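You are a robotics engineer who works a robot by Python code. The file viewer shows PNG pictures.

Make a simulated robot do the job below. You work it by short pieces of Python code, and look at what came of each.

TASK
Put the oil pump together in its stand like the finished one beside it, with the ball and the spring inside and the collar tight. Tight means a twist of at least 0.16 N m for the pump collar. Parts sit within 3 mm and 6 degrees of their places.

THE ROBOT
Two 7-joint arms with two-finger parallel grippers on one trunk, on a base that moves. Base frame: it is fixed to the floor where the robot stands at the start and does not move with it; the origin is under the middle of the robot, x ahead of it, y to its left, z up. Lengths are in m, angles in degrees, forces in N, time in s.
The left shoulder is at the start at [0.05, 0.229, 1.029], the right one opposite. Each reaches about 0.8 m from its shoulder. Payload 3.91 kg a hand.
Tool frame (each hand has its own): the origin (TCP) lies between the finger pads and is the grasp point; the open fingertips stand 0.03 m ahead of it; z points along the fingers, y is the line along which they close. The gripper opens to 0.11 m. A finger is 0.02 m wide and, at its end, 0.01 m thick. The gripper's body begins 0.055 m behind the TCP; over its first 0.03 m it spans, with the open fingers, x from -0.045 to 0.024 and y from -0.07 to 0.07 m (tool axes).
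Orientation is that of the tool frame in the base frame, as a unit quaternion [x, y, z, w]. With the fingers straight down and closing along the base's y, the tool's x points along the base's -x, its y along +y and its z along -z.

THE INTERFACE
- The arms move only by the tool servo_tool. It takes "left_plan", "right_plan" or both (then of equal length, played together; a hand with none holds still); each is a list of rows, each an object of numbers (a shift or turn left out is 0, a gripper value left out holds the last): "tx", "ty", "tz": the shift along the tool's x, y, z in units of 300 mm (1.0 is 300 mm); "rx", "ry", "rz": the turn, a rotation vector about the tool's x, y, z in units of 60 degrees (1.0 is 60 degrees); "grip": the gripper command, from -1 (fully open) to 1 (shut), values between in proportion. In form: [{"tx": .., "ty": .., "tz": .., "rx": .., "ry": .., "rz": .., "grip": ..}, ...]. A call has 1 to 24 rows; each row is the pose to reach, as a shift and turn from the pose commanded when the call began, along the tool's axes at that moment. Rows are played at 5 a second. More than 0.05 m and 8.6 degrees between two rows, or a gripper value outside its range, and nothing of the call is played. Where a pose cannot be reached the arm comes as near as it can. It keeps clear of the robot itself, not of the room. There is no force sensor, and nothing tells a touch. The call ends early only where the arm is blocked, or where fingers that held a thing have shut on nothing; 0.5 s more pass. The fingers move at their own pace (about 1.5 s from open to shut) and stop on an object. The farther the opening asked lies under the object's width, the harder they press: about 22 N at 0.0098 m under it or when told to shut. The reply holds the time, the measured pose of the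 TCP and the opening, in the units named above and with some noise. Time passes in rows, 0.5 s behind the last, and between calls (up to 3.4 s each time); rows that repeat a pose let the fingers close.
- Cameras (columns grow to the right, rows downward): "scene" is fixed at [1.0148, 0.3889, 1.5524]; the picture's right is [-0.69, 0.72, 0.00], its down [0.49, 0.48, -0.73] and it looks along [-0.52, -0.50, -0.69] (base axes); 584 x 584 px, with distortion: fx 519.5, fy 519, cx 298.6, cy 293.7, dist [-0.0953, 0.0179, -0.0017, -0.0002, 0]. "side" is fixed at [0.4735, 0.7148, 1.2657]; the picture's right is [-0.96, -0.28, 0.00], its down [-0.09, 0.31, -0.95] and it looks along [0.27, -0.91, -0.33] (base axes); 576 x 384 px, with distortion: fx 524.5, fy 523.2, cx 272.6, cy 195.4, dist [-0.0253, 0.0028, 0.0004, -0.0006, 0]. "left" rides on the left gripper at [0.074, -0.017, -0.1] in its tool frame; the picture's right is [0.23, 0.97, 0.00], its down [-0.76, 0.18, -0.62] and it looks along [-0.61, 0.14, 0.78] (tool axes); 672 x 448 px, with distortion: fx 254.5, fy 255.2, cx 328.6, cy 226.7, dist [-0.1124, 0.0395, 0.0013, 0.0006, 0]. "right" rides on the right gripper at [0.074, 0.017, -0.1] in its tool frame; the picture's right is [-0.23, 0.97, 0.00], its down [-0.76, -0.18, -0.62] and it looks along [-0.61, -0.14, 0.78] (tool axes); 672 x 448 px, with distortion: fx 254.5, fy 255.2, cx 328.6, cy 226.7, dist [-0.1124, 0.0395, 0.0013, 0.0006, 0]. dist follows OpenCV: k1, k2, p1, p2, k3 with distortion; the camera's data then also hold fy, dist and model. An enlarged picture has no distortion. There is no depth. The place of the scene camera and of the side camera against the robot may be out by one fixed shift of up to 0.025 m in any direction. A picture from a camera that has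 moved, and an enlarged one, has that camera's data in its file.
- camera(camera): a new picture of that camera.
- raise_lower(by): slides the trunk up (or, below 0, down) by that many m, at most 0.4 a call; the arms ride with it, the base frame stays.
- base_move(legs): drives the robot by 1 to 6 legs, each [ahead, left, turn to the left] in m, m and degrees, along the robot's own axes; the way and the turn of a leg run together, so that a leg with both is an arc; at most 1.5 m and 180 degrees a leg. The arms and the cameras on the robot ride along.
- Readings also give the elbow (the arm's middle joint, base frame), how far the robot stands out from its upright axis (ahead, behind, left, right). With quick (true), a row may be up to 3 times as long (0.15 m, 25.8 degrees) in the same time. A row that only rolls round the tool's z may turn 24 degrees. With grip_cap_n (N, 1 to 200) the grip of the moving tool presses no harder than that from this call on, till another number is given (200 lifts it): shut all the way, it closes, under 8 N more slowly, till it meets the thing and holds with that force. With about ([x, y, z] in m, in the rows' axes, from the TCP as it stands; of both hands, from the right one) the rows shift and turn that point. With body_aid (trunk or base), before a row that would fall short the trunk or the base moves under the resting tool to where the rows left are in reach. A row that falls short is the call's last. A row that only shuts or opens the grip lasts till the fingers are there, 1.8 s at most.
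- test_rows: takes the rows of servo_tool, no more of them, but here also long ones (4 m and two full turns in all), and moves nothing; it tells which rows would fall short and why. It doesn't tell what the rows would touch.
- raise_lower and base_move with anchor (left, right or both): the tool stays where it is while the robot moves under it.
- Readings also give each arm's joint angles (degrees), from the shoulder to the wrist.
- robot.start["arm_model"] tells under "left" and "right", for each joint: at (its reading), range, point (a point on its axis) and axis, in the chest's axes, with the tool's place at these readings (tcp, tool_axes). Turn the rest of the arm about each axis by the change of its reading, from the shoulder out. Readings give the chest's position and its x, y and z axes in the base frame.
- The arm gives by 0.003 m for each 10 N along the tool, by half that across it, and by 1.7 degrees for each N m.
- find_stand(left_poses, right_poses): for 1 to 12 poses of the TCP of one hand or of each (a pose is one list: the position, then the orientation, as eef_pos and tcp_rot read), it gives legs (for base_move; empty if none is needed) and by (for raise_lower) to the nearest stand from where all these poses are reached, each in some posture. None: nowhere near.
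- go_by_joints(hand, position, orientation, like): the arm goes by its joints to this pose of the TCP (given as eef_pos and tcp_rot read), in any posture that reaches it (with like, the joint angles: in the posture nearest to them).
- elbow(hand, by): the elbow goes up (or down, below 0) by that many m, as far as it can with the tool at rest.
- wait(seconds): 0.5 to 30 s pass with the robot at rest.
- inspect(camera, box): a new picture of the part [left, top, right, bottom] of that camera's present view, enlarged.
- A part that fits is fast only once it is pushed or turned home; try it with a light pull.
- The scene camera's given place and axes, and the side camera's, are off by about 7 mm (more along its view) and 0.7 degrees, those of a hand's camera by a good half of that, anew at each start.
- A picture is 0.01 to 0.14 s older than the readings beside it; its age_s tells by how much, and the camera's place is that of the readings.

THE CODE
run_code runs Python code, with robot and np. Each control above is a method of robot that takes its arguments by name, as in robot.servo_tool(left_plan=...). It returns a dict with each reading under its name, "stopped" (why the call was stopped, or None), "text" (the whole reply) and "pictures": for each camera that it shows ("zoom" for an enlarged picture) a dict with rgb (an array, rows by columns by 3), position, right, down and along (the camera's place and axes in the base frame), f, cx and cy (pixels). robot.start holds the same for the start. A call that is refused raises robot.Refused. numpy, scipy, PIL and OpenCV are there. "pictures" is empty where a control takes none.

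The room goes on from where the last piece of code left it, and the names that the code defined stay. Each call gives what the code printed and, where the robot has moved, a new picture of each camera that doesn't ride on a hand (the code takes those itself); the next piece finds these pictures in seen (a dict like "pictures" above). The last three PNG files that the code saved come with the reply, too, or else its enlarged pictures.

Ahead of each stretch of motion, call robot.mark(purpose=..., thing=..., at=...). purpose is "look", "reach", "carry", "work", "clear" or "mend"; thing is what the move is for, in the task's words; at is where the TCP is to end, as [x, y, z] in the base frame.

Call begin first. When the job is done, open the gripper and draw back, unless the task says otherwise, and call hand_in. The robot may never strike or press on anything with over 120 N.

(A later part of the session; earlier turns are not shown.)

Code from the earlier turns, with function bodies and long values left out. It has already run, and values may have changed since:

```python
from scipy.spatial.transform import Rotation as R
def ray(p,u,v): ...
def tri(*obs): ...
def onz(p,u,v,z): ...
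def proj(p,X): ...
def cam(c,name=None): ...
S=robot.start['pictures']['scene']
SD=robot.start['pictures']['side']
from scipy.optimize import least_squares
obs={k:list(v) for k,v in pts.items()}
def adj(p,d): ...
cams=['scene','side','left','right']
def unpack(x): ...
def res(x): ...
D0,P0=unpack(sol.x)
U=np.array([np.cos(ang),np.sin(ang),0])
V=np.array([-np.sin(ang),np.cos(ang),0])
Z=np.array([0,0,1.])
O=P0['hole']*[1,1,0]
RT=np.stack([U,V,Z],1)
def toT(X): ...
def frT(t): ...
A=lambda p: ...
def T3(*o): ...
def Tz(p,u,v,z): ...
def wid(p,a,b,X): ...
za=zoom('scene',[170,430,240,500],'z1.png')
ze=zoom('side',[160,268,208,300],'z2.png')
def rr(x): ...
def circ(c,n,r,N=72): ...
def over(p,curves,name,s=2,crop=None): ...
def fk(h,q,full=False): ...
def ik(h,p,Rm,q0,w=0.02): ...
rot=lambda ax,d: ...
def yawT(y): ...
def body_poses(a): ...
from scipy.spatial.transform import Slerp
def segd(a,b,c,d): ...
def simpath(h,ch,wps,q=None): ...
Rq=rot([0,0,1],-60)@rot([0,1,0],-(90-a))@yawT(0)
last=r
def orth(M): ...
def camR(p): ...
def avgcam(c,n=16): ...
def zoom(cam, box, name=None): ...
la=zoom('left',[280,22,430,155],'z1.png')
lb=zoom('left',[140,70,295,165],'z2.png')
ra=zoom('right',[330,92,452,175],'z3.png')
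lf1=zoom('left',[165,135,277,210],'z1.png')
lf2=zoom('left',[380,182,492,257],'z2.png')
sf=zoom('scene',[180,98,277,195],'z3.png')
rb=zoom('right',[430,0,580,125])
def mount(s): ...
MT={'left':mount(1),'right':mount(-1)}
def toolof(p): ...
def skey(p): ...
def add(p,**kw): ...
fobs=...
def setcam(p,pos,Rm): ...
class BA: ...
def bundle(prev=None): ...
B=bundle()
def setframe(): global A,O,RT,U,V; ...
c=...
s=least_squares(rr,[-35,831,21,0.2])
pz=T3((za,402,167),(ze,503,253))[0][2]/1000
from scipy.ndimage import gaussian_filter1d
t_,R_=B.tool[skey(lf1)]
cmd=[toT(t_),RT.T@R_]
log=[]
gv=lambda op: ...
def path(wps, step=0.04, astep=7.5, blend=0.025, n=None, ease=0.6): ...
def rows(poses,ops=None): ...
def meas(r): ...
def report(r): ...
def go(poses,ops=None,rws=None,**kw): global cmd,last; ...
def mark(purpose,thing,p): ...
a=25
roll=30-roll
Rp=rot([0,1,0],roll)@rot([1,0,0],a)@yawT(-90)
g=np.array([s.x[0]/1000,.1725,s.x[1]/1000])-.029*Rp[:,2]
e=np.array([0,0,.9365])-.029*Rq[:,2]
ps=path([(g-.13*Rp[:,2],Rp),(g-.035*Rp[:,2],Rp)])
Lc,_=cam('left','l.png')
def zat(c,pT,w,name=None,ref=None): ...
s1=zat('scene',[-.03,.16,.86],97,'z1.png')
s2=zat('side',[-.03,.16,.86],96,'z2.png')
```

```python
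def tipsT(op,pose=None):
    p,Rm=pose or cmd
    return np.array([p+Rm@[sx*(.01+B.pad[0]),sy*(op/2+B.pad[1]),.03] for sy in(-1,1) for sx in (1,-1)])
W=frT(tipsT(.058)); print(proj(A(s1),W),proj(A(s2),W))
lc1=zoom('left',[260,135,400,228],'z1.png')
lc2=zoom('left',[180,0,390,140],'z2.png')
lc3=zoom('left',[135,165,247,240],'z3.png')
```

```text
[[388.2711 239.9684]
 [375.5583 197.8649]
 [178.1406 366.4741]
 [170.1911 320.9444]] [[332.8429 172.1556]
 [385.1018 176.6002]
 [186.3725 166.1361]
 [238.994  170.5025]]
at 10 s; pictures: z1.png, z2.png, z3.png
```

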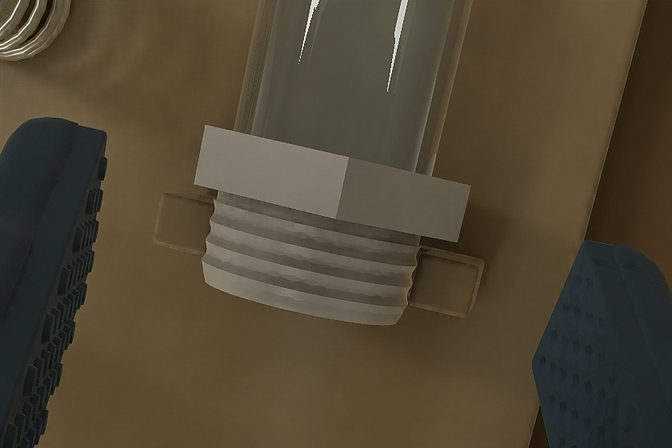

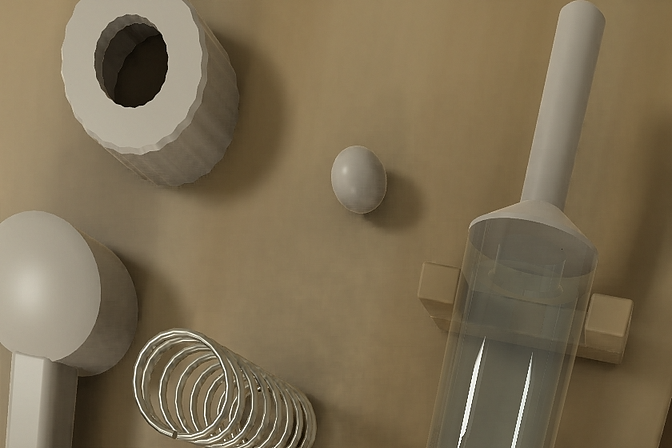

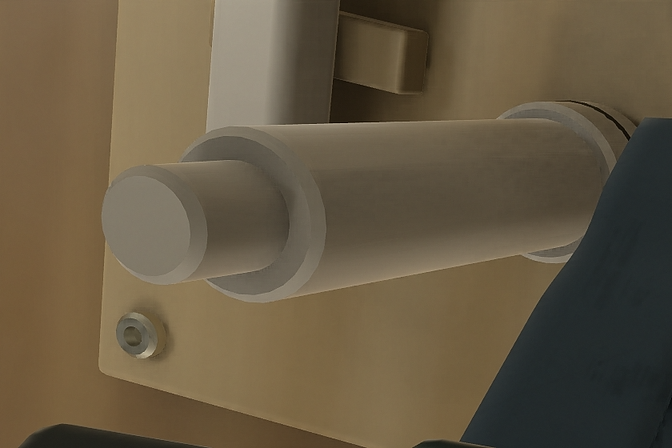

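```python
add(za,hA=(253,217),hB=(266,254),hC=(365,186),hD=(380,221),hF=(196,328))
add(ze,hA=(279,75),hB=(239,97),hC=(390,156),hD=(353,179))
add(lc1,hA=(336,218),hB=(350,157),hC=(193,183),hD=(205,125),hF=(471,186))
add(lc2,ball=(358.5,180),collar_top=(131,61)); add(lc3,piston_top=(146.5,223),screwB=(133,337))
for k in obs:
    if k not in P0: P0[k]=tri(*[(A(p),u,v) if p['cam'] not in MT else (p,u,v) for p,u,v in obs[k]])[0]
fobs+=[(lc1,lc1,1,-1,.058,107,131),(lc1,lc1,1,1,.058,586,239),(lc1,lc1,-1,1,.058,531,362),(s1,lc1,1,-1,.058,389,237),(s1,lc1,1,1,.058,178,364),(s1,lc1,-1,1,.058,170.5,320),(s2,lc1,1,1,.058,190,168),(s2,lc1,-1,1,.058,243,172),(s2,lc1,1,-1,.058,338,174)]
cb=[frT(cmd[0]),RT@cmd[1]]
B=bundle(B); setframe(); cmd=[toT(cb[0]),RT.T@cb[1]]
t_,R_=B.tool[skey(lc1)]; print('true-cmd',(toT(t_)-cmd[0])*1000,np.degrees(R.from_matrix(RT.T@R_@cmd[1].T).as_rotvec()))
```

```text
big piston_top left (233.5, 222) [0.0882 1.6529]
  big hC side (390, 156) [ 2.5397 -0.5004]
  tip left [0.8957 0.1846]
  tip left [-0.6169 -0.5978]
  tip left [-0.0009 -0.5213]
  tip left [-0.0968 -0.285 ]
  tip scene [-0.2302  0.1923]
  tip scene [ 0.1002 -0.3306]
  tip left [0.4199 0.1602]
  tip left [-0.9337 -0.51  ]
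  tip left [0.8018 1.7682]
  tip scene [ 0.7676 -0.3257]
  tip scene [0.1514 0.1166]
  tip scene [-0.3002 -1.1754]
  tip side [-0.0971 -0.2084]
  tip side [-0.588   0.2303]
  tip side [-0.1417 -0.1466]
cost 59.19743815461035 pad [-0.0003  0.0007]
scene [-0.0039 -0.0132 -0.0064] [-0.2181  0.4404 -0.0037]
side [ 0.0016 -0.012  -0.0038] [-0.1249  0.5761 -0.1098]
left [-0.001  -0.0007 -0.0017] [ 0.1447 -0.0401 -0.5389]
right [ 0.0017 -0.0014  0.0019] [ 0.1658 -0.3886 -0.0696]
('right', np.float64(0.2485), np.float64(-0.1274), np.float64(1.3159)) [-0.0001  0.0001 -0.0007] [-0.0091 -0.0229 -0.0658]
('left', np.float64(0.6526), np.float64(0.0215), np.float64(1.4352)) [ 0.0008 -0.0001  0.0001] [-0.0139 -0.0534 -0.0362]
('right', np.float64(0.5108), np.float64(-0.2538), np.float64(1.5151)) [-0.0002 -0.0001 -0.0001] [-0.0099 -0.011   0.0778]
('left', np.float64(0.8557), np.float64(0.0005), np.float64(1.0117)) [-0.0008  0.0002 -0.0001] [ 0.0767 -0.0488  0.0119]
('left', np.float64(0.2942), np.float64(0.179), np.float64(1.2348)) [0.001  0.0002 0.0009] [-0.0296 -0.0142  0.0385]
O [ 0.8038 -0.1606  0.    ] -19.088662788200878
screwA [ -4.9  84.5 810.9]
screwB [-194.5   84.5  811. ]
screwC [-194.2  304.4  810.9]
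screwD [ -4.7 304.1 810.9]
ball [-85.1 246.6 816.2]
collar_top [-143.6  259.8  826.2]
piston_top [-117.2  130.   892.6]
tube_end [-34.3 276.4 834.6]
hole [  0.   0. 925.]
plate_c1 [ 39.8  34.6 924.9]
plate_c2 [-29.5  34.6 924.9]
plate_c3 [ -29.7 -184.7  925. ]
standscrew [ 38.1  42.7 806.8]
sB [-32.7  42.7 806.8]
sC [ -32.7 -193.2  806.8]
sD [  38.6 -193.2  806.8]
hA [-28.8 161.4 855.7]
hB [-28.7 169.3 855.6]
hC [-50.  161.5 850.1]
hD [-50.1 169.3 850. ]
hF [-13.3 169.3 841.3]
true-cmd [-0.0385 -1.0173 -0.8558] [0.0618 0.0159 0.0113]
at 10 s; pictures: none, as the robot has not moved
```

```python
cmd=[toT(t_),RT.T@R_]
g=np.array([-.0345,.1727,.8343])-.0285*Rp[:,2]
mark('reach','pump body',g)
ps=path([(g,Rp)],step=.015)
r=go(ps+[ps[-1]],[.058]*len(ps)+[0.0])
s1=zat('scene',[-.03,.17,.85],97,'z1.png'); s2=zat('side',[-.03,.17,.85],96,'z2.png'); l2=zoom('left',[240,60,420,220],'z3.png')
```

```text
stopped None | cmd [-27.7 160.7 859.2] meas-cmd [0.7 1.4 1.4] [-0.03 -0.04 -0.02] open 0.0376 q [82.7, 22.1, -118.1, 73.2, 88.2, -87.3, -40.0] chest [0.3186, -0.0528, 1.229] t 11.5
at 12 s; pictures: scene, side, z1.png, z2.png, z3.png
```

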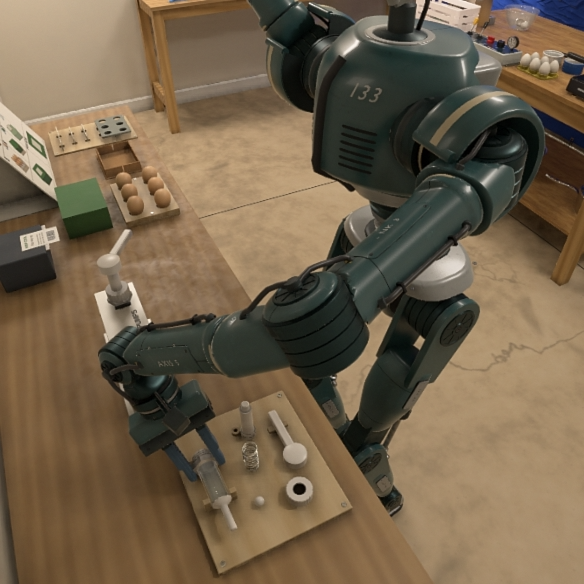

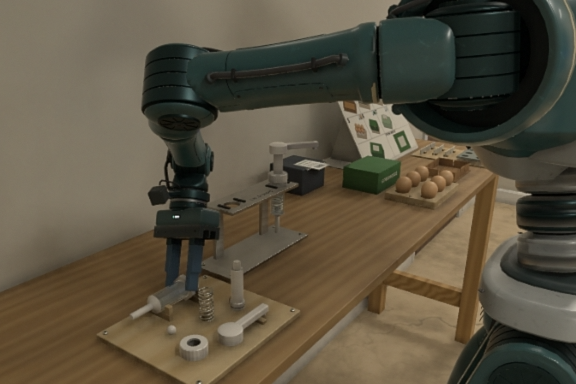

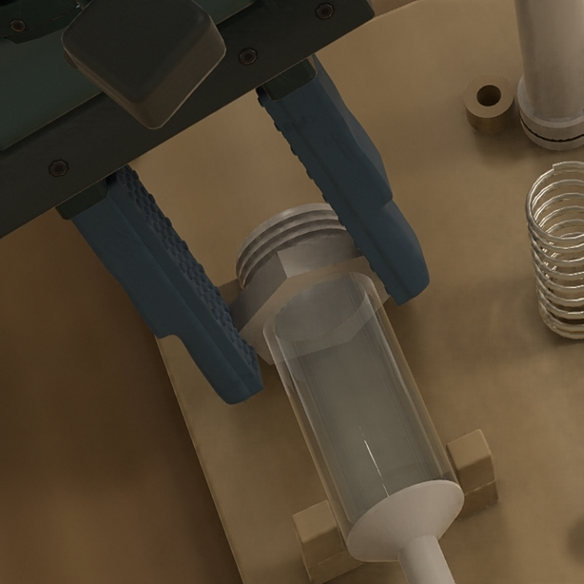

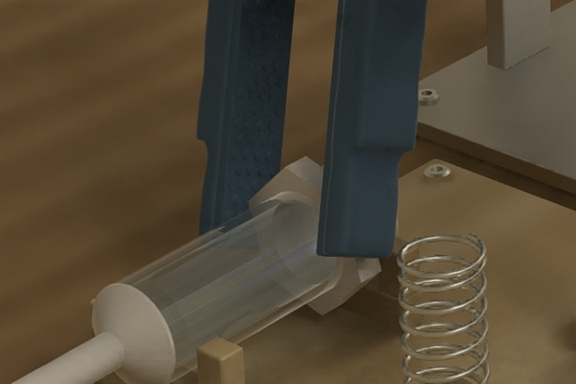

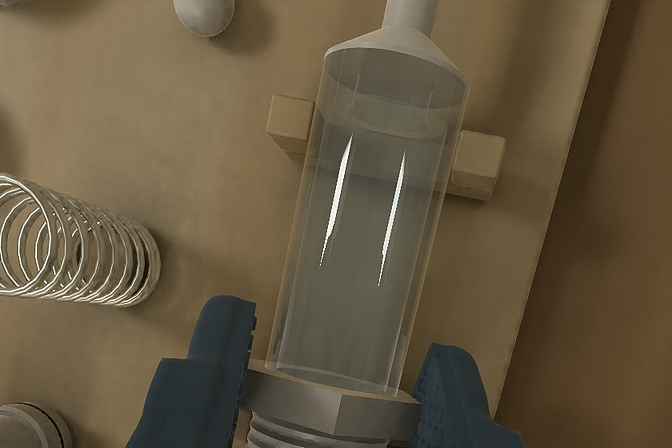

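```python
bo=Rp.T@(np.array([-.0345,.1693,.8343])-g); bz=Rp.T@[0,-1,0]
def bodypose(z,uv=(0,0),Rm=None):
    Rm=Rq if Rm is None else Rm
    return (np.array([uv[0],uv[1],z])-Rm@bo,Rm)
Rm_=Slerp([0,1],R.from_matrix([Rp,Rq]))(.55).as_matrix()
ps=path([(g+[0,0,.06],Rp),bodypose(1.045,(-.018,.10),Rm_),bodypose(1.044)])
print(len(ps))
for p,Rm in ps: print(np.round((p+Rm@(bo-.107*bz))*1000),np.round((p+Rm@[-.045,0,-.08])*1000),np.round((p+Rm@[.09,-.02,-.11])*1000),np.round((p+Rm@[0,.07,-.06])*1000))
print(robot.test_rows(left_plan=rows(ps))['text'])
```

```text
18
[-35. 276. 854.] [-14.  86. 930.] [ -11.  196. 1017.] [ 54. 135. 913.]
[-35. 276. 881.] [-14.  86. 958.] [ -11.  196. 1044.] [ 54. 135. 940.]
[-36. 270. 899.] [-13.  86. 988.] [ -15.  201. 1067.] [ 54. 136. 969.]
[-39. 260. 906.] [ -12.   87. 1015.] [ -23.  210. 1082.] [ 54. 138. 994.]
[-40. 247. 913.] [ -11.   89. 1042.] [ -30.  217. 1094.] [  53.  140. 1018.]
[-41. 234. 922.] [ -11.   91. 1068.] [ -38.  223. 1105.] [  52.  143. 1041.]
[-41. 219. 931.] [ -12.   94. 1092.] [ -46.  228. 1114.] [  50.  145. 1063.]
[-40. 203. 941.] [ -13.   98. 1116.] [ -54.  231. 1121.] [  48.  148. 1084.]
[-38. 186. 952.] [ -15.  101. 1138.] [ -62.  232. 1128.] [  45.  151. 1104.]
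[-35. 168. 962.] [ -18.  104. 1157.] [ -69.  231. 1130.] [  42.  152. 1120.]
[-32. 143. 956.] [ -21.  100. 1158.] [ -76.  222. 1116.] [  39.  148. 1118.]
[-27. 115. 949.] [ -24.   95. 1155.] [ -82.  209. 1097.] [  36.  141. 1113.]
[-22.  88. 944.] [ -27.   90. 1150.] [ -87.  194. 1079.] [  32.  134. 1106.]
[-16.  62. 940.] [ -31.   84. 1144.] [ -92.  178. 1060.] [  29.  126. 1099.]
[-10.  39. 938.] [ -34.   79. 1139.] [ -95.  162. 1045.] [  26.  119. 1092.]
[ -6.  22. 937.] [ -36.   75. 1134.] [ -97.  149. 1032.] [  23.  113. 1086.]
[ -2.   9. 937.] [ -38.   71. 1130.] [ -98.  139. 1023.] [  22.  108. 1081.]
[ -0.   0. 937.] [ -40.   69. 1127.] [ -99.  132. 1018.] [  21.  104. 1078.]
every row is in reach
at 12 s; pictures: scene, side
```

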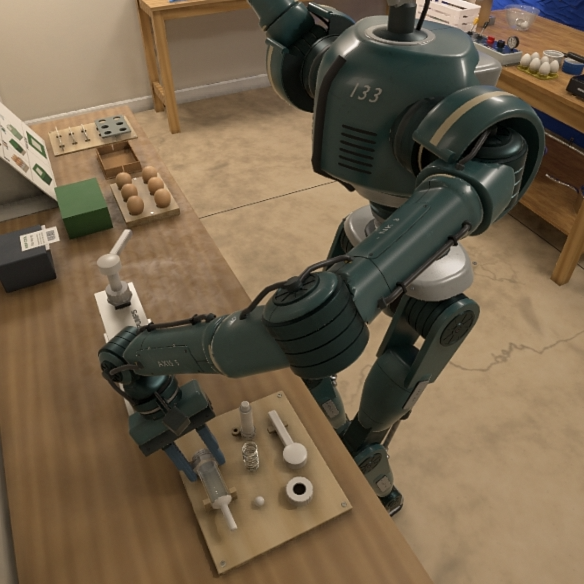

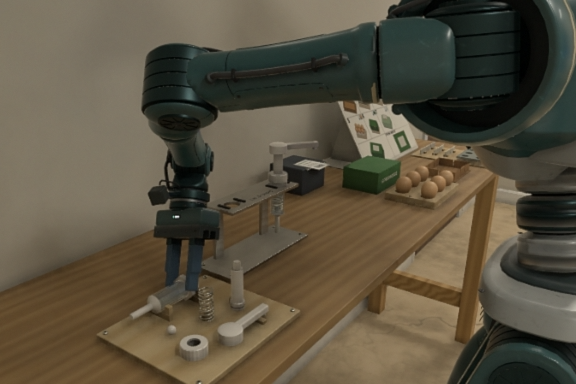

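```python
mark('carry','pump body',bodypose(.94)[0])
ps=path([(g+[0,0,.06],Rp),bodypose(1.055,(-.018,.10),Rm_),bodypose(1.047)])
r=go(ps)
Rc,_=cam('right'); Rc['cam']='right'
s1=zat('scene',[0,0,.99],130,'z1.png'); s3=zat('right',[0,0,.98],112,'z2.png',Rc); l3=zoom('left',[225,0,465,220],'z3.png')
```

```text
stopped None | cmd [ -12.9   22.4 1055.6] meas-cmd [1.1 0.7 2.3] [ 0.16 -0.05 -0.06] open 0.0376 q [78.3, 56.5, -93.8, 115.8, 76.5, -15.8, 1.7] chest [0.3163, -0.0536, 1.2305] t 15.5
at 15 s; pictures: scene, side, z1.png, z2.png, z3.png
```

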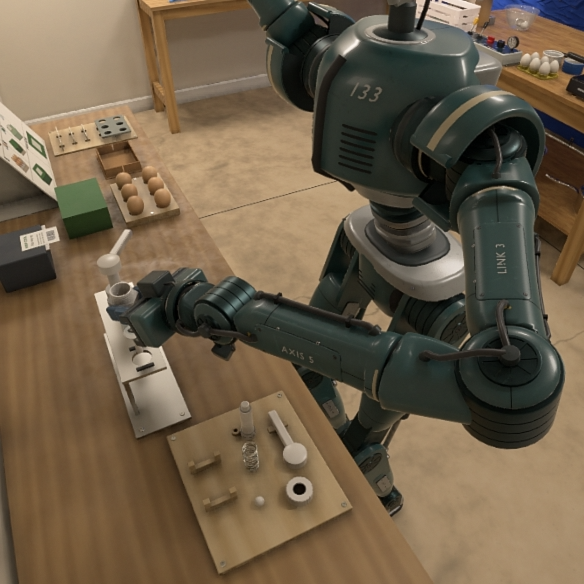

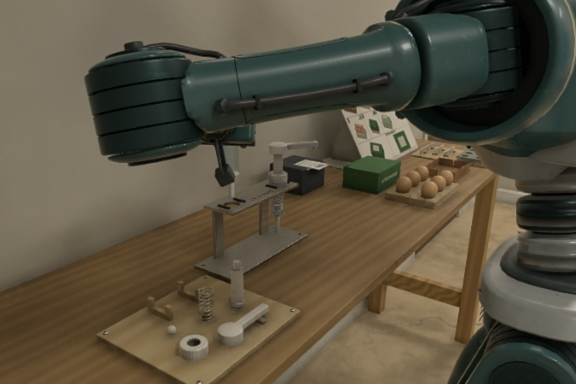

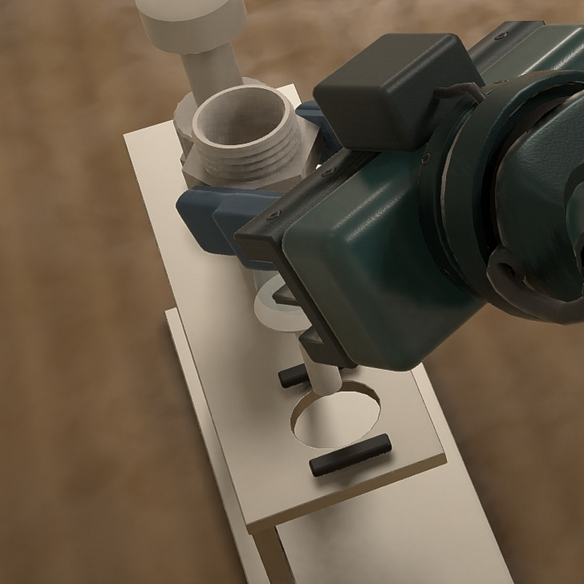

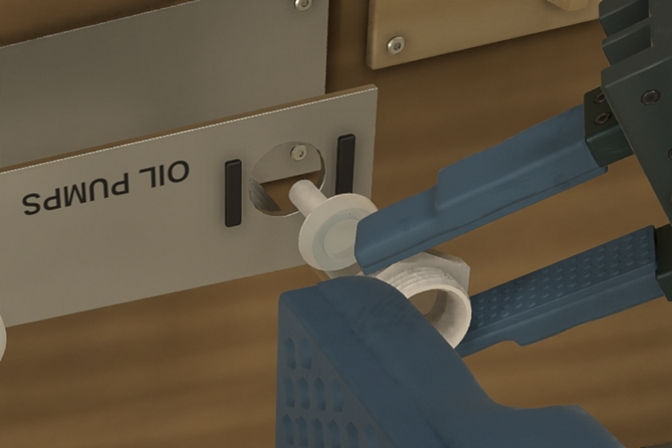

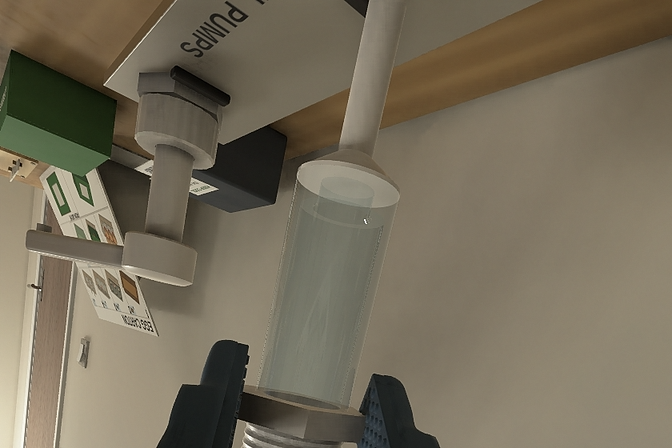

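```python
def loc(p,lm,base=None,sp=0.001,sr=0.12):
    # pose of a hand camera from known landmarks: lm = [(pic,name or T point,u,v)]
    t,Rt=toolof(p); M=B.M[p['cam']]; pos,Rm=base or (t+Rt@M[0],Rt@M[1])
    def f(x):
        c=(pos+x[:3],R.from_rotvec(x[3:]).as_matrix()@Rm)
        return np.r_[np.concatenate([(proj(setcam(q,*c),B.P[k] if isinstance(k,str) else frT(k))[0]-[u,v])/.7 for q,k,u,v in lm]),x[:3]/sp,x[3:]/np.radians(sr)]
    s=least_squares(f,np.zeros(6),x_scale=.001); print('loc',np.round(s.x[:3]*1000,2),np.round(np.degrees(s.x[3:]),2),np.round(s.fun[:-6]*.7,1))
    return pos+s.x[:3],R.from_rotvec(s.x[3:]).as_matrix()@Rm
RC0=B.cam[skey(ra)]
rc=loc(s3,[(s3,'standscrew',299.5,153),(s3,'screwA',396,46),(s3,'plate_c2',377.5,88)],RC0)
def bodycirc(c,Rm=np.eye(3)):
    c=np.array(c); n=RT@Rm[:,2]
    hx=np.array([[np.cos(t),np.sin(t),0] for t in np.radians(np.arange(7)*60)])*.022+[0,0,.0078]
    hx=np.concatenate([np.linspace(hx[i],hx[i+1],12) for i in range(6)])
    return [circ(frT(c+Rm[:,2]*z),n,r) for z,r in [(.0215,.0125),(-.062,.015),(-.107,.0047)]]+[frT(c+hx@Rm.T)]
cs=bodycirc([0,0,1.047])+[circ(frT([0,0,.925]),Z,.0161)]
over(A(s1),cs,'o1.png',3,(160,70,420,490)); over(setcam(s3,*rc),cs,'o2.png',3,(200,110,520,380))
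s2=zat('side',[0,0,.94],96); over(A(s2),cs,'o3.png',2)
```

```text
loc [-0.07  0.08  0.1 ] [-0.02 -0.    0.  ] [-0.1  0.3 -0.  -0.2  0.1 -0.1]
at 15 s; pictures: o1.png, o2.png, o3.png
```

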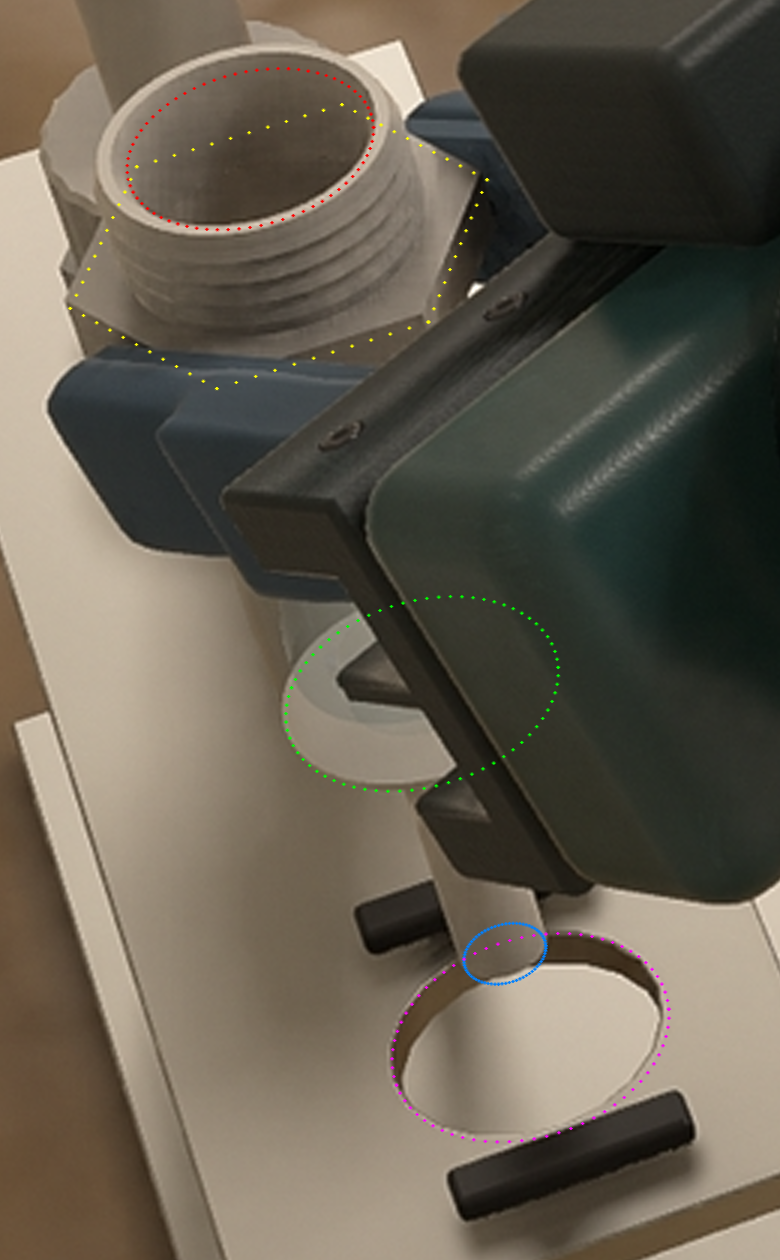

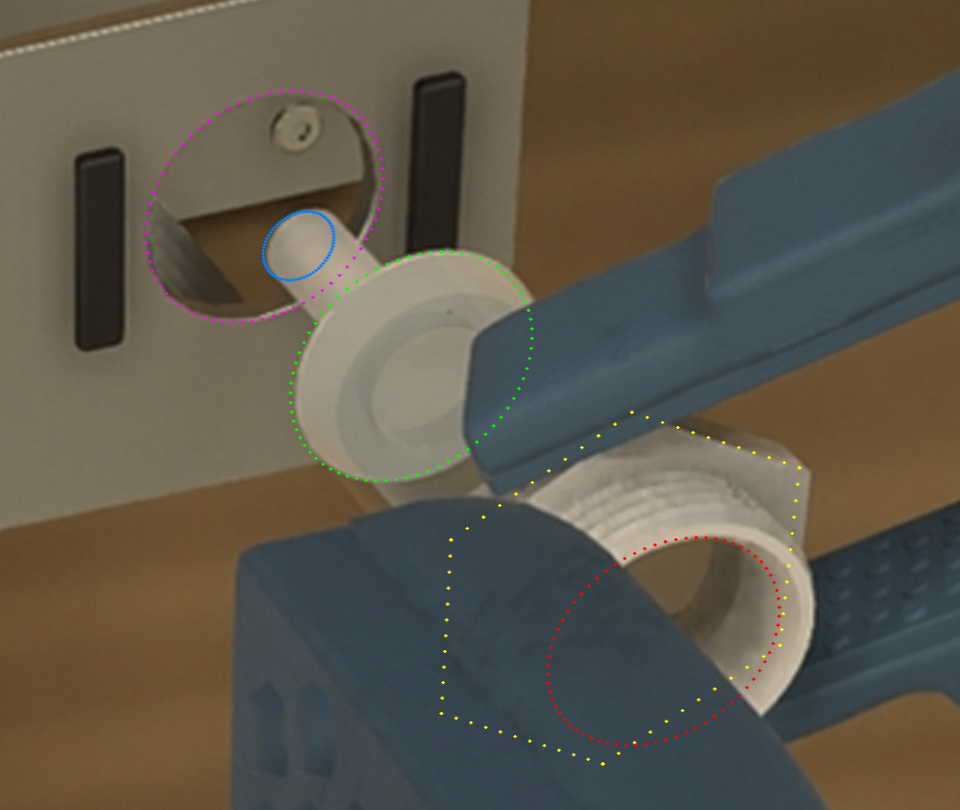

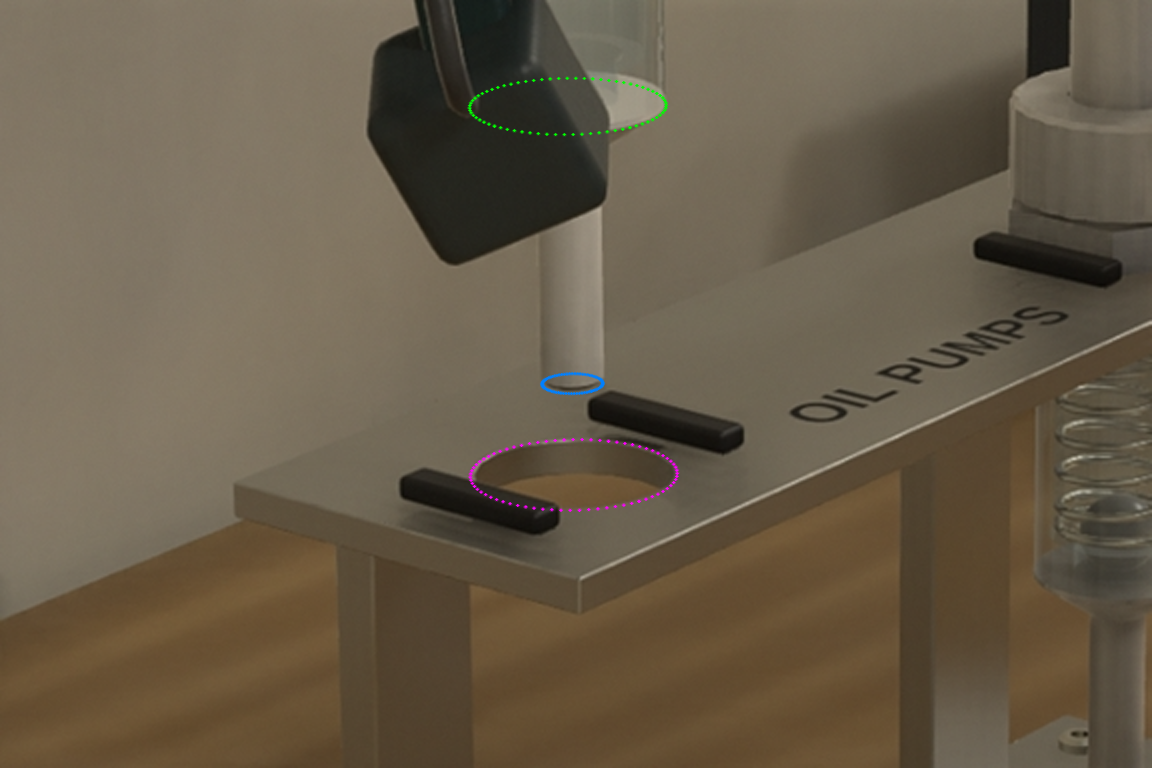

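```python
def shift(items):
    # items: (camera, T point, du, dv): the shift of the point that explains the pixel offsets
    f=lambda d: np.concatenate([proj(q,frT(np.array(X)+d))[0]-proj(q,frT(X))[0]-[du,dv] for q,X,du,dv in items])
    s=least_squares(f,np.zeros(3),x_scale=.001); print('shift',np.round(s.x*1000,2),np.round(s.fun,1)); return s.x
d=shift([(A(s1),[0,0,1.055],-5/3,-6.5/3),(setcam(s3,*rc),[0,0,1.055],9/3,3/3)])
assert np.linalg.norm(d)<.002
cmd[0]=cmd[0]+d
mark('carry','pump body',bodypose(.9402)[0])
r=go(path([bodypose(.9402)],step=.014))
Rc,_=cam('right'); Rc['cam']='right'
s1=zat('scene',[0,0,.94],97); s3=zat('right',[0,0,.93],112,None,Rc); s2=zat('side',[0,0,.92],96)
cs=bodycirc([0,0,.9402])+[circ(frT([0,0,.925]),Z,.0161)]
over(A(s1),cs,'o1.png',3,(140,140,440,440)); over(setcam(s3,*rc),cs,'o2.png',4,(230,130,450,330)); over(A(s2),cs,'o3.png',2)
```

```text
shift [0.13 0.48 1.35] [ 0.6  0.1 -0.1  0.7]
stopped None | cmd [-12.9  22.4 948.8] meas-cmd [ 0.9  0.1 -0. ] [ 0.27  0.08 -0.11] open 0.0372 q [66.7, 51.3, -98.6, 105.7, 70.0, -4.1, -2.8] chest [0.3164, -0.0537, 1.2304] t 17.6
at 18 s; pictures: scene, side, o1.png, o2.png, o3.png
```

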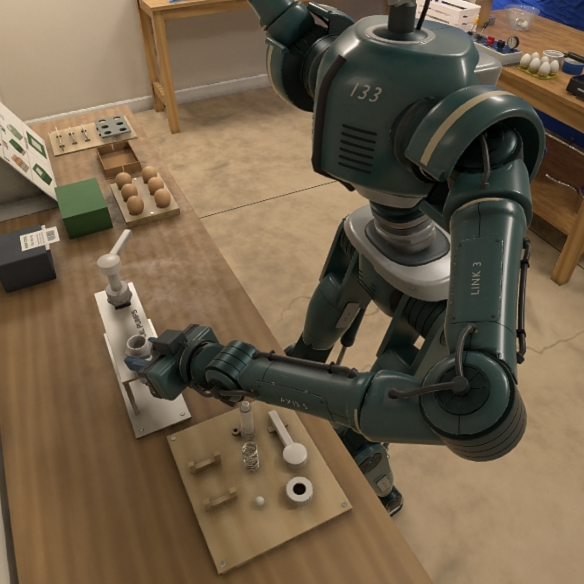

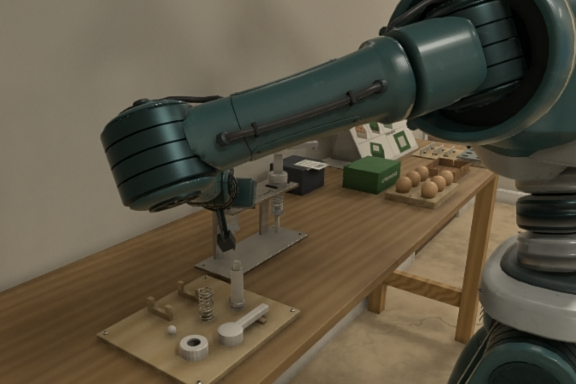

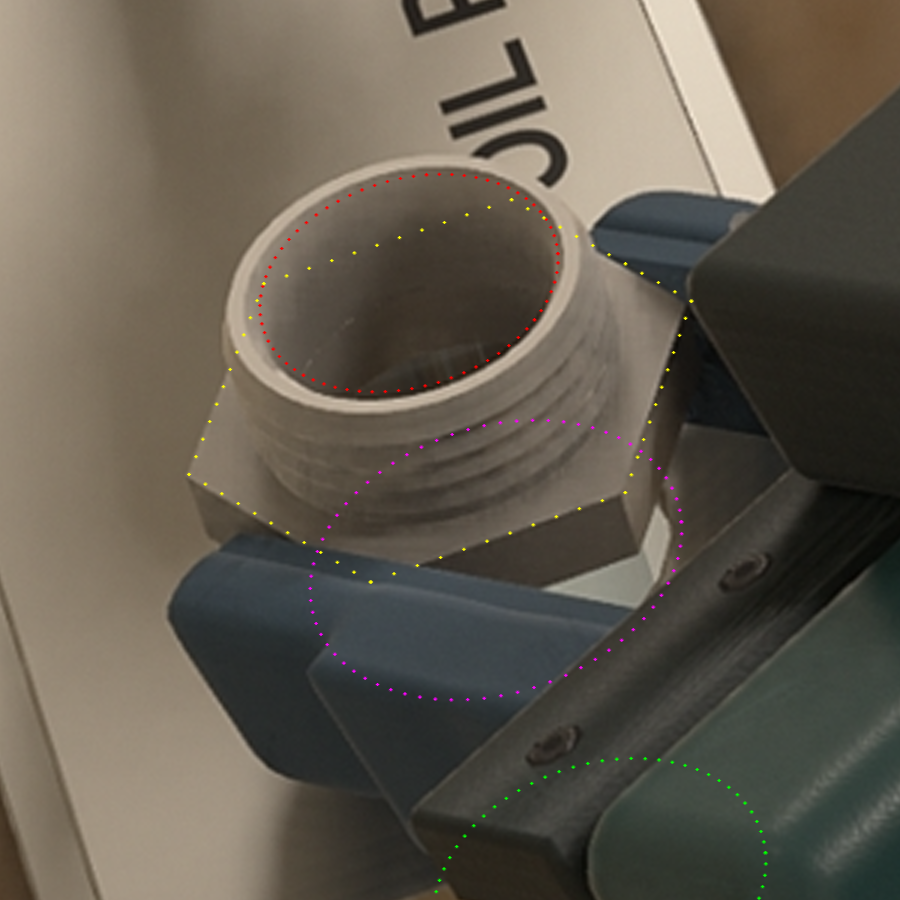

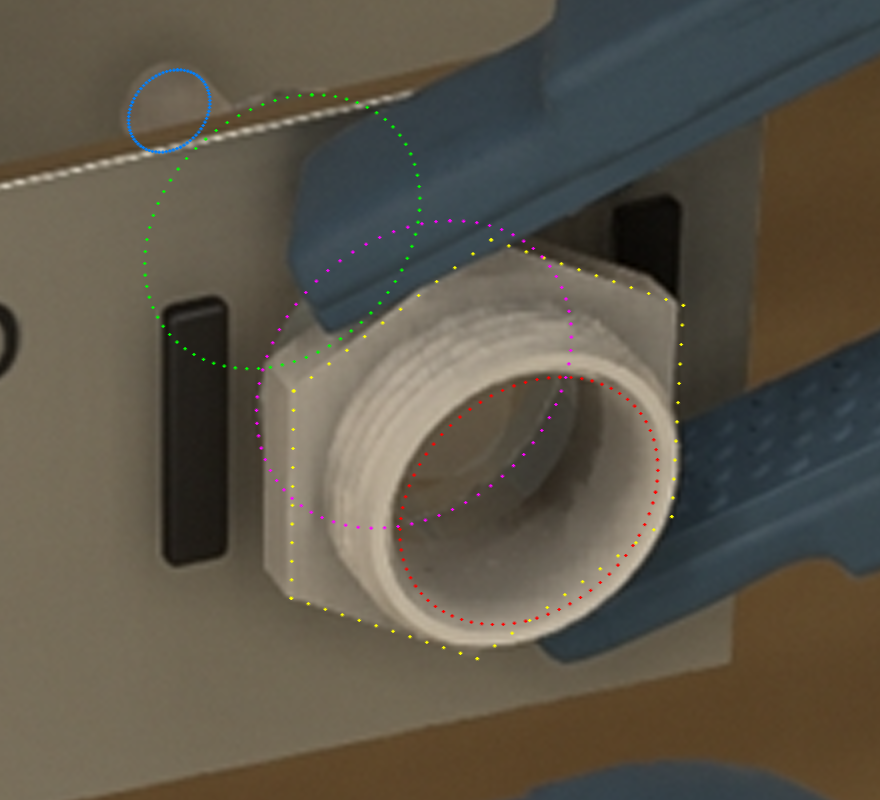

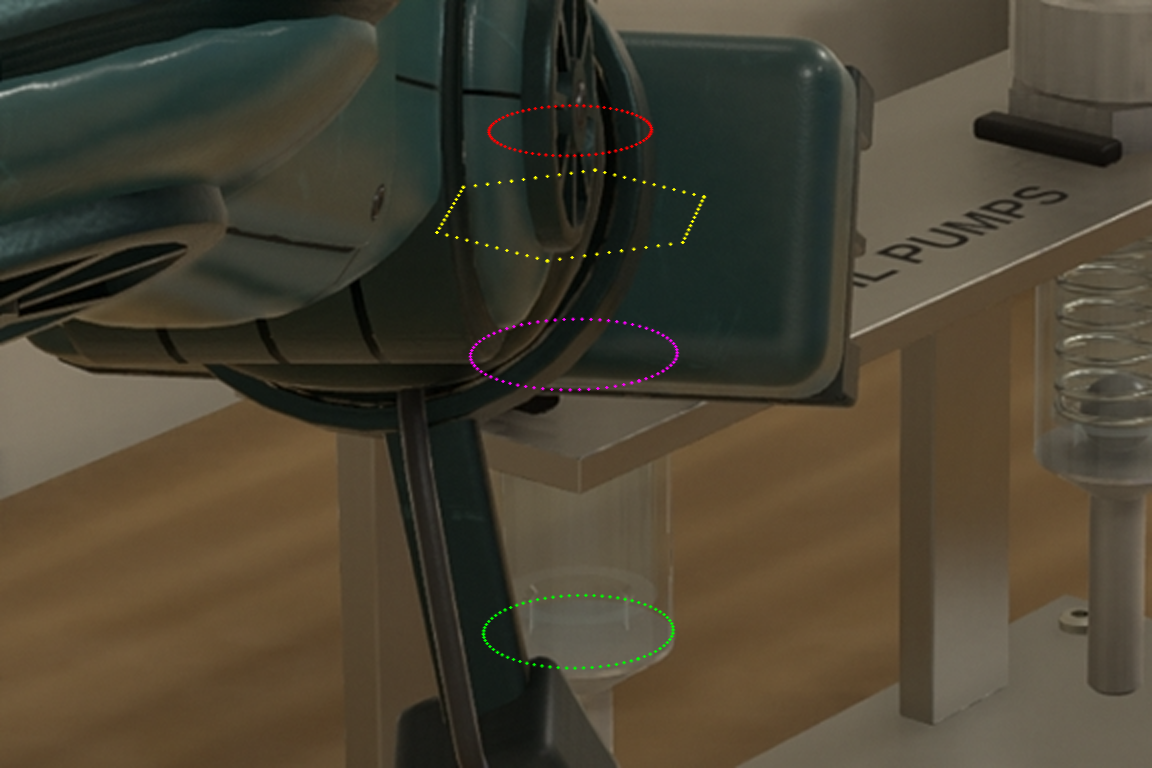

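```python
mark('clear','pump body',cmd[0])
r=go([tuple(cmd)],.052)
s1=zat('scene',[0,0,.94],97); s3=zat('right',[0,0,.93],112,None,Rc); s2=zat('side',[0,0,.88],96)
cs=bodycirc([0,0,.925])
over(A(s1),cs,'o1.png',3,(140,140,440,440)); over(setcam(s3,*rc),cs,'o2.png',4,(230,130,450,330)); over(A(s2),cs,'o3.png',2)
```

```text
stopped None | cmd [-12.9  22.4 948.8] meas-cmd [ 0.9  0.1 -0. ] [ 0.27  0.08 -0.11] open 0.0524 q [66.7, 51.2, -98.6, 105.7, 70.0, -4.2, -2.8] chest [0.3164, -0.0537, 1.2305] t 18.2
at 18 s; pictures: scene, side, o1.png, o2.png, o3.png
```

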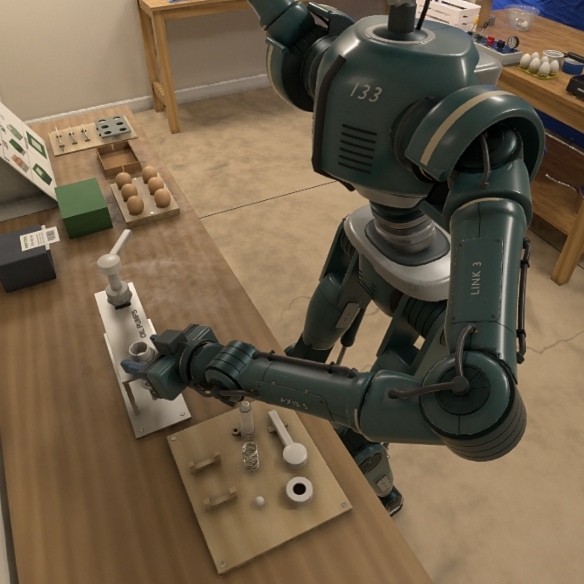

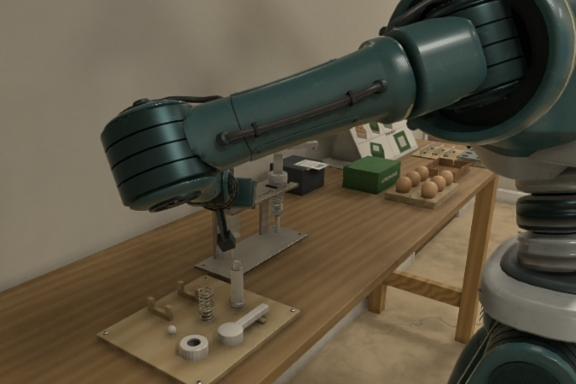

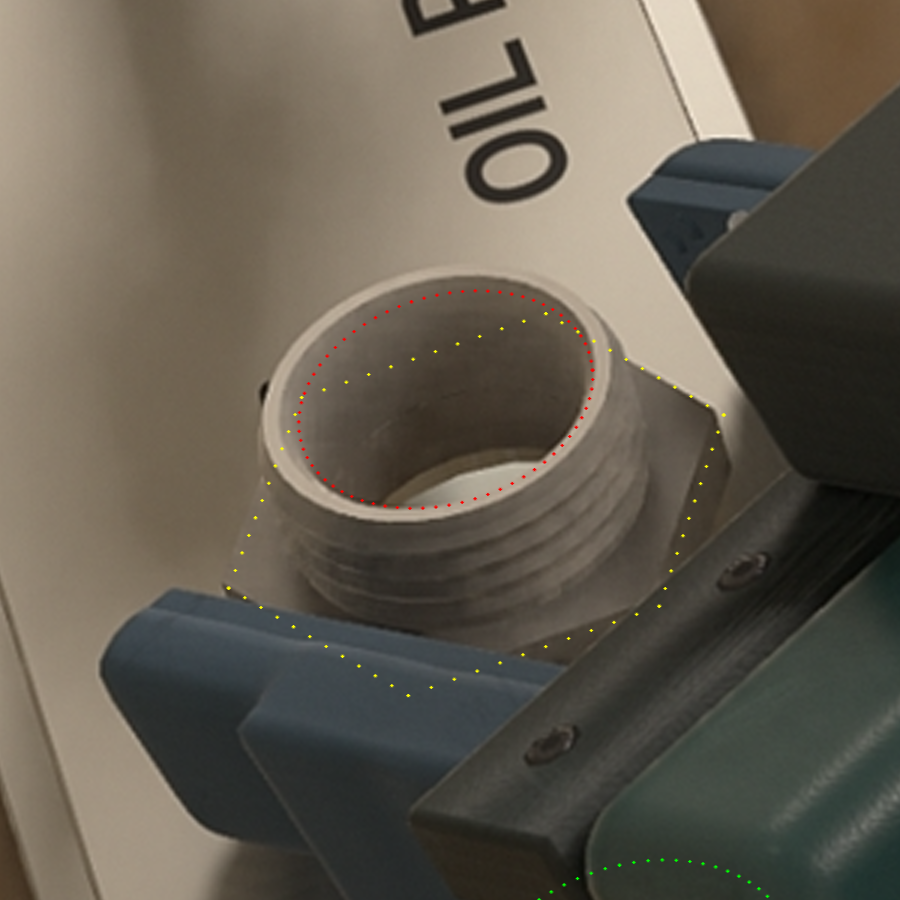

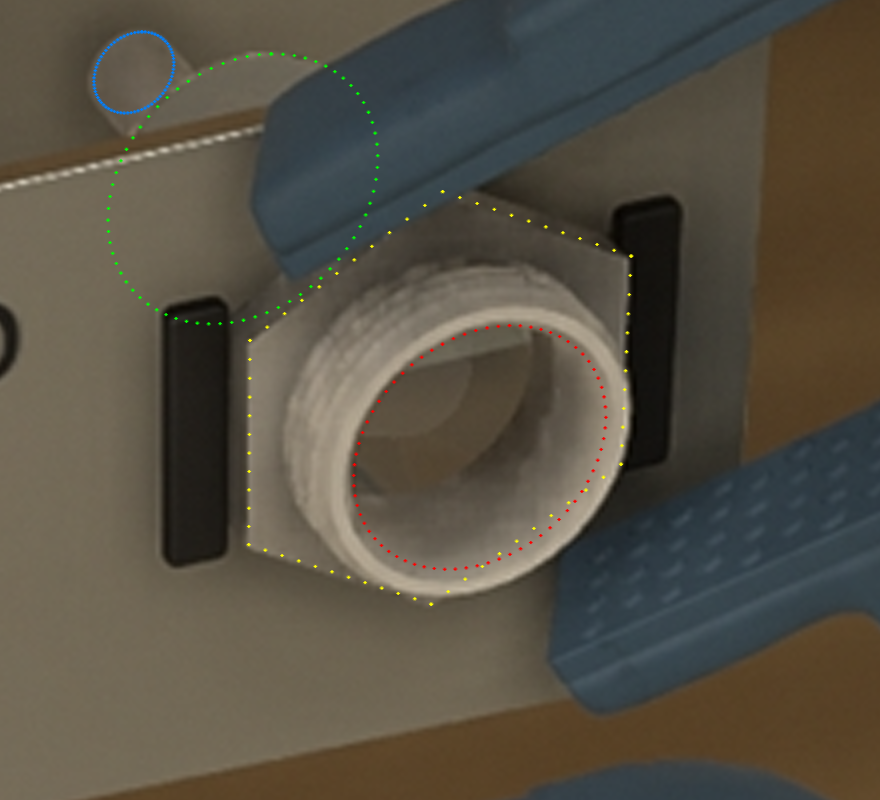

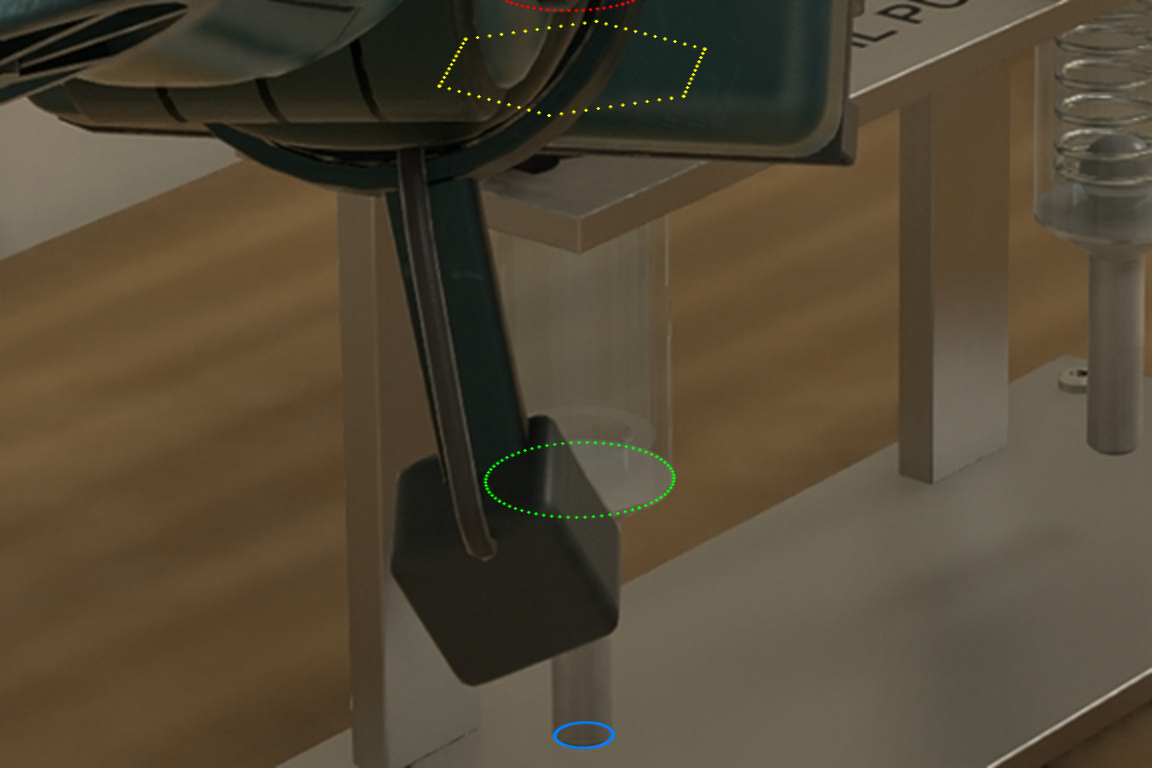

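```python
ball=toT(B.P['ball']); gb=ball+[0,0,.026]; Y0=yawT(0)
sl=Slerp([0,1],R.from_matrix([Rq,Y0]))
ps=path([(cmd[0]+[-.008,.022,.045],sl(.15).as_matrix()),(gb+[0,-.005,.10],sl(.9).as_matrix()),(gb+[0,0,.02],Y0)])
ops=[.052]*3+[.032]*(len(ps)-3)
t=robot.test_rows(left_plan=rows(ps,ops))['text']; print(len(ps),t)
assert t=='every row is in reach'
mark('reach','ball',gb)
r=go(ps,ops)
s1=zat('scene',ball+[0,0,.015],97,'z1.png'); s2=zat('side',ball+[0,0,.015],96,'z2.png'); l3=zoom('left',[272,130,384,205],'z3.png')
W=frT(tipsT(.032)); print(proj(A(s1),W),proj(A(s2),W))
def lcam(p,pose=None):
    t,Rm=pose or cmd; M=B.M['left']; return setcam(p,frT(t+Rm@M[0]),RT@Rm@M[1])
print(proj(lcam(l3),frT(ball)),proj(lcam(l3),W))
```

```text
15 every row is in reach
stopped None | cmd [-85.1 246.6 862.2] meas-cmd [-0.4 -0.4  0.4] [ 0.15 -0.21 -0.25] open 0.0319 q [60.9, 61.3, -86.7, 104.0, 70.2, -71.9, 45.3] chest [0.3163, -0.0537, 1.2303] t 21.7
[[305.4715 212.3152]
 [234.4315 245.8506]
 [360.6333 327.7137]
 [287.9431 363.3099]] [[361.7051 172.8292]
 [306.3379 147.9232]
 [263.7088 233.7226]
 [207.8335 207.1325]]
[[345.573  271.2638]] [[200.2854 220.8358]
 [166.5114 390.9209]
 [533.2929 295.6645]
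 [475.6863 454.9296]]
at 22 s; pictures: scene, side, z1.png, z2.png, z3.png
```

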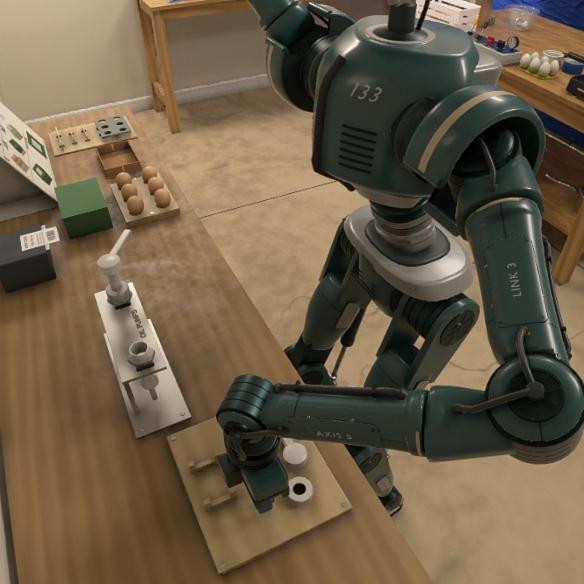

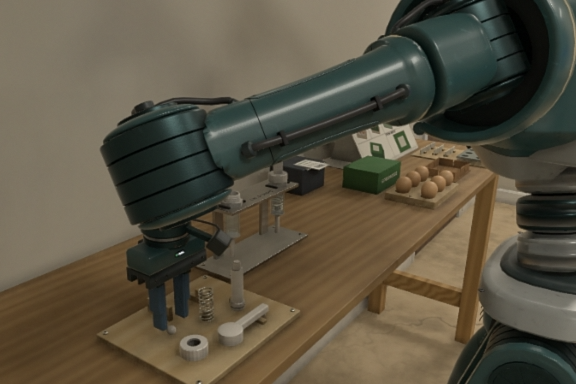

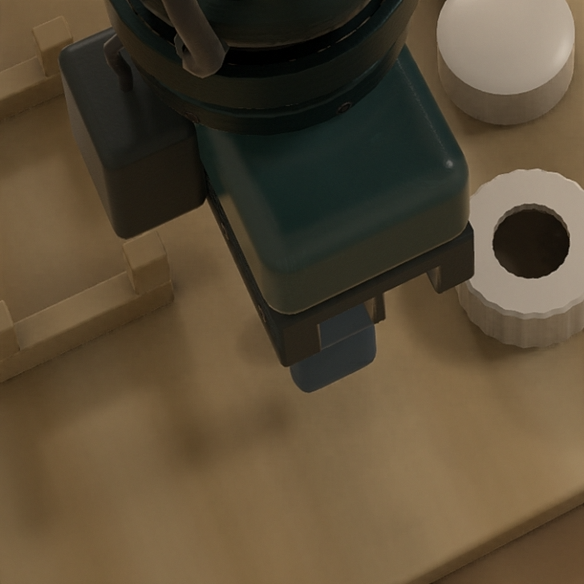

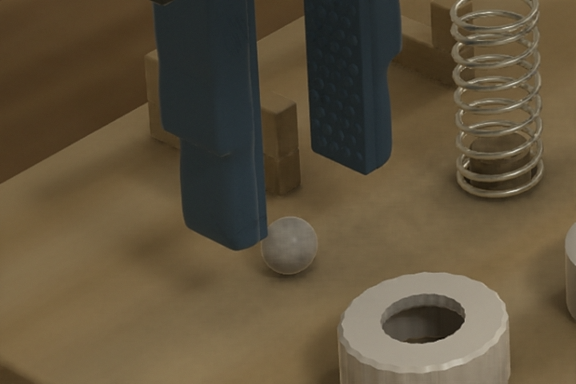

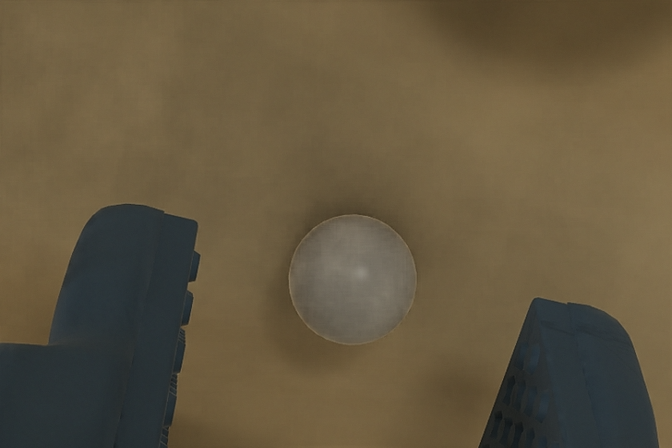

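```python
tp=tipsT(.032)
d=shift([(A(s2),tp[0],367-361.7,174.5-172.8),(A(s2),tp[1],311-306.3,150-147.9),(lcam(l3),ball,-6.9,-8.2)])
assert np.linalg.norm(d)<.003
cmd[0]=cmd[0]+d
lsp=zoom('left',[150,70,300,170]); lsp_c=lcam(lsp); lco=zoom('left',[250,10,460,150]); lco_c=lcam(lco)
mark('reach','ball',gb)
ps=path([(gb,Y0)],step=.012)
r=go(ps+[ps[-1]],[.032]*len(ps)+[0.0],grip_cap_n=12)
l3=zoom('left',[272,160,384,235],'z1.png'); print(proj(lcam(l3),frT(ball)))
if 0.010<r['left_opening']<0.016:
    tb=np.array([0,0,.9465+.0045+.03])
    mark('carry','ball',tb)
    r=go(path([(gb+[0,0,.07],Y0),(np.array([-.03,.09,1.0]),Y0),(tb+[0,0,.02],Y0),(tb,Y0)],blend=.02))
    s2=zat('side',[0,0,.95],96,'z2.png'); l4=zoom('left',[272,160,384,235],'z3.png')
    print(proj(A(s2),frT(tipsT(r['left_opening']))),proj(lcam(l4),frT([0,0,.9465])))
```

```text
shift [-0.51 -0.93 -0.71] [-1.1 -0.2 -0.5 -0.6 -0.2 -0.7]
stopped None | cmd [-85.1 246.6 842.2] meas-cmd [-0.5 -0.1  1.7] [ 0.04 -0.23 -0.14] open 0.0125 q [59.1, 60.1, -87.2, 101.6, 69.1, -69.9, 44.7] chest [0.3164, -0.0537, 1.2303] t 23.7
[[345.8686 186.1058]]
stopped None | cmd [  0.   0. 981.] meas-cmd [1.3 1.9 1.4] [ 0.04 -0.23 -0.14] open 0.0125 q [77.5, 20.1, -82.5, 84.2, 77.7, -91.8, 63.0] chest [0.3164, -0.0537, 1.2302] t 26.3
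[[323.9152 188.2541]
 [275.4439 176.2556]
 [295.2502 199.8354]
 [246.555  187.5773]] [[345.8238 143.4108]]
at 26 s; pictures: scene, side, z1.png, z2.png, z3.png
```

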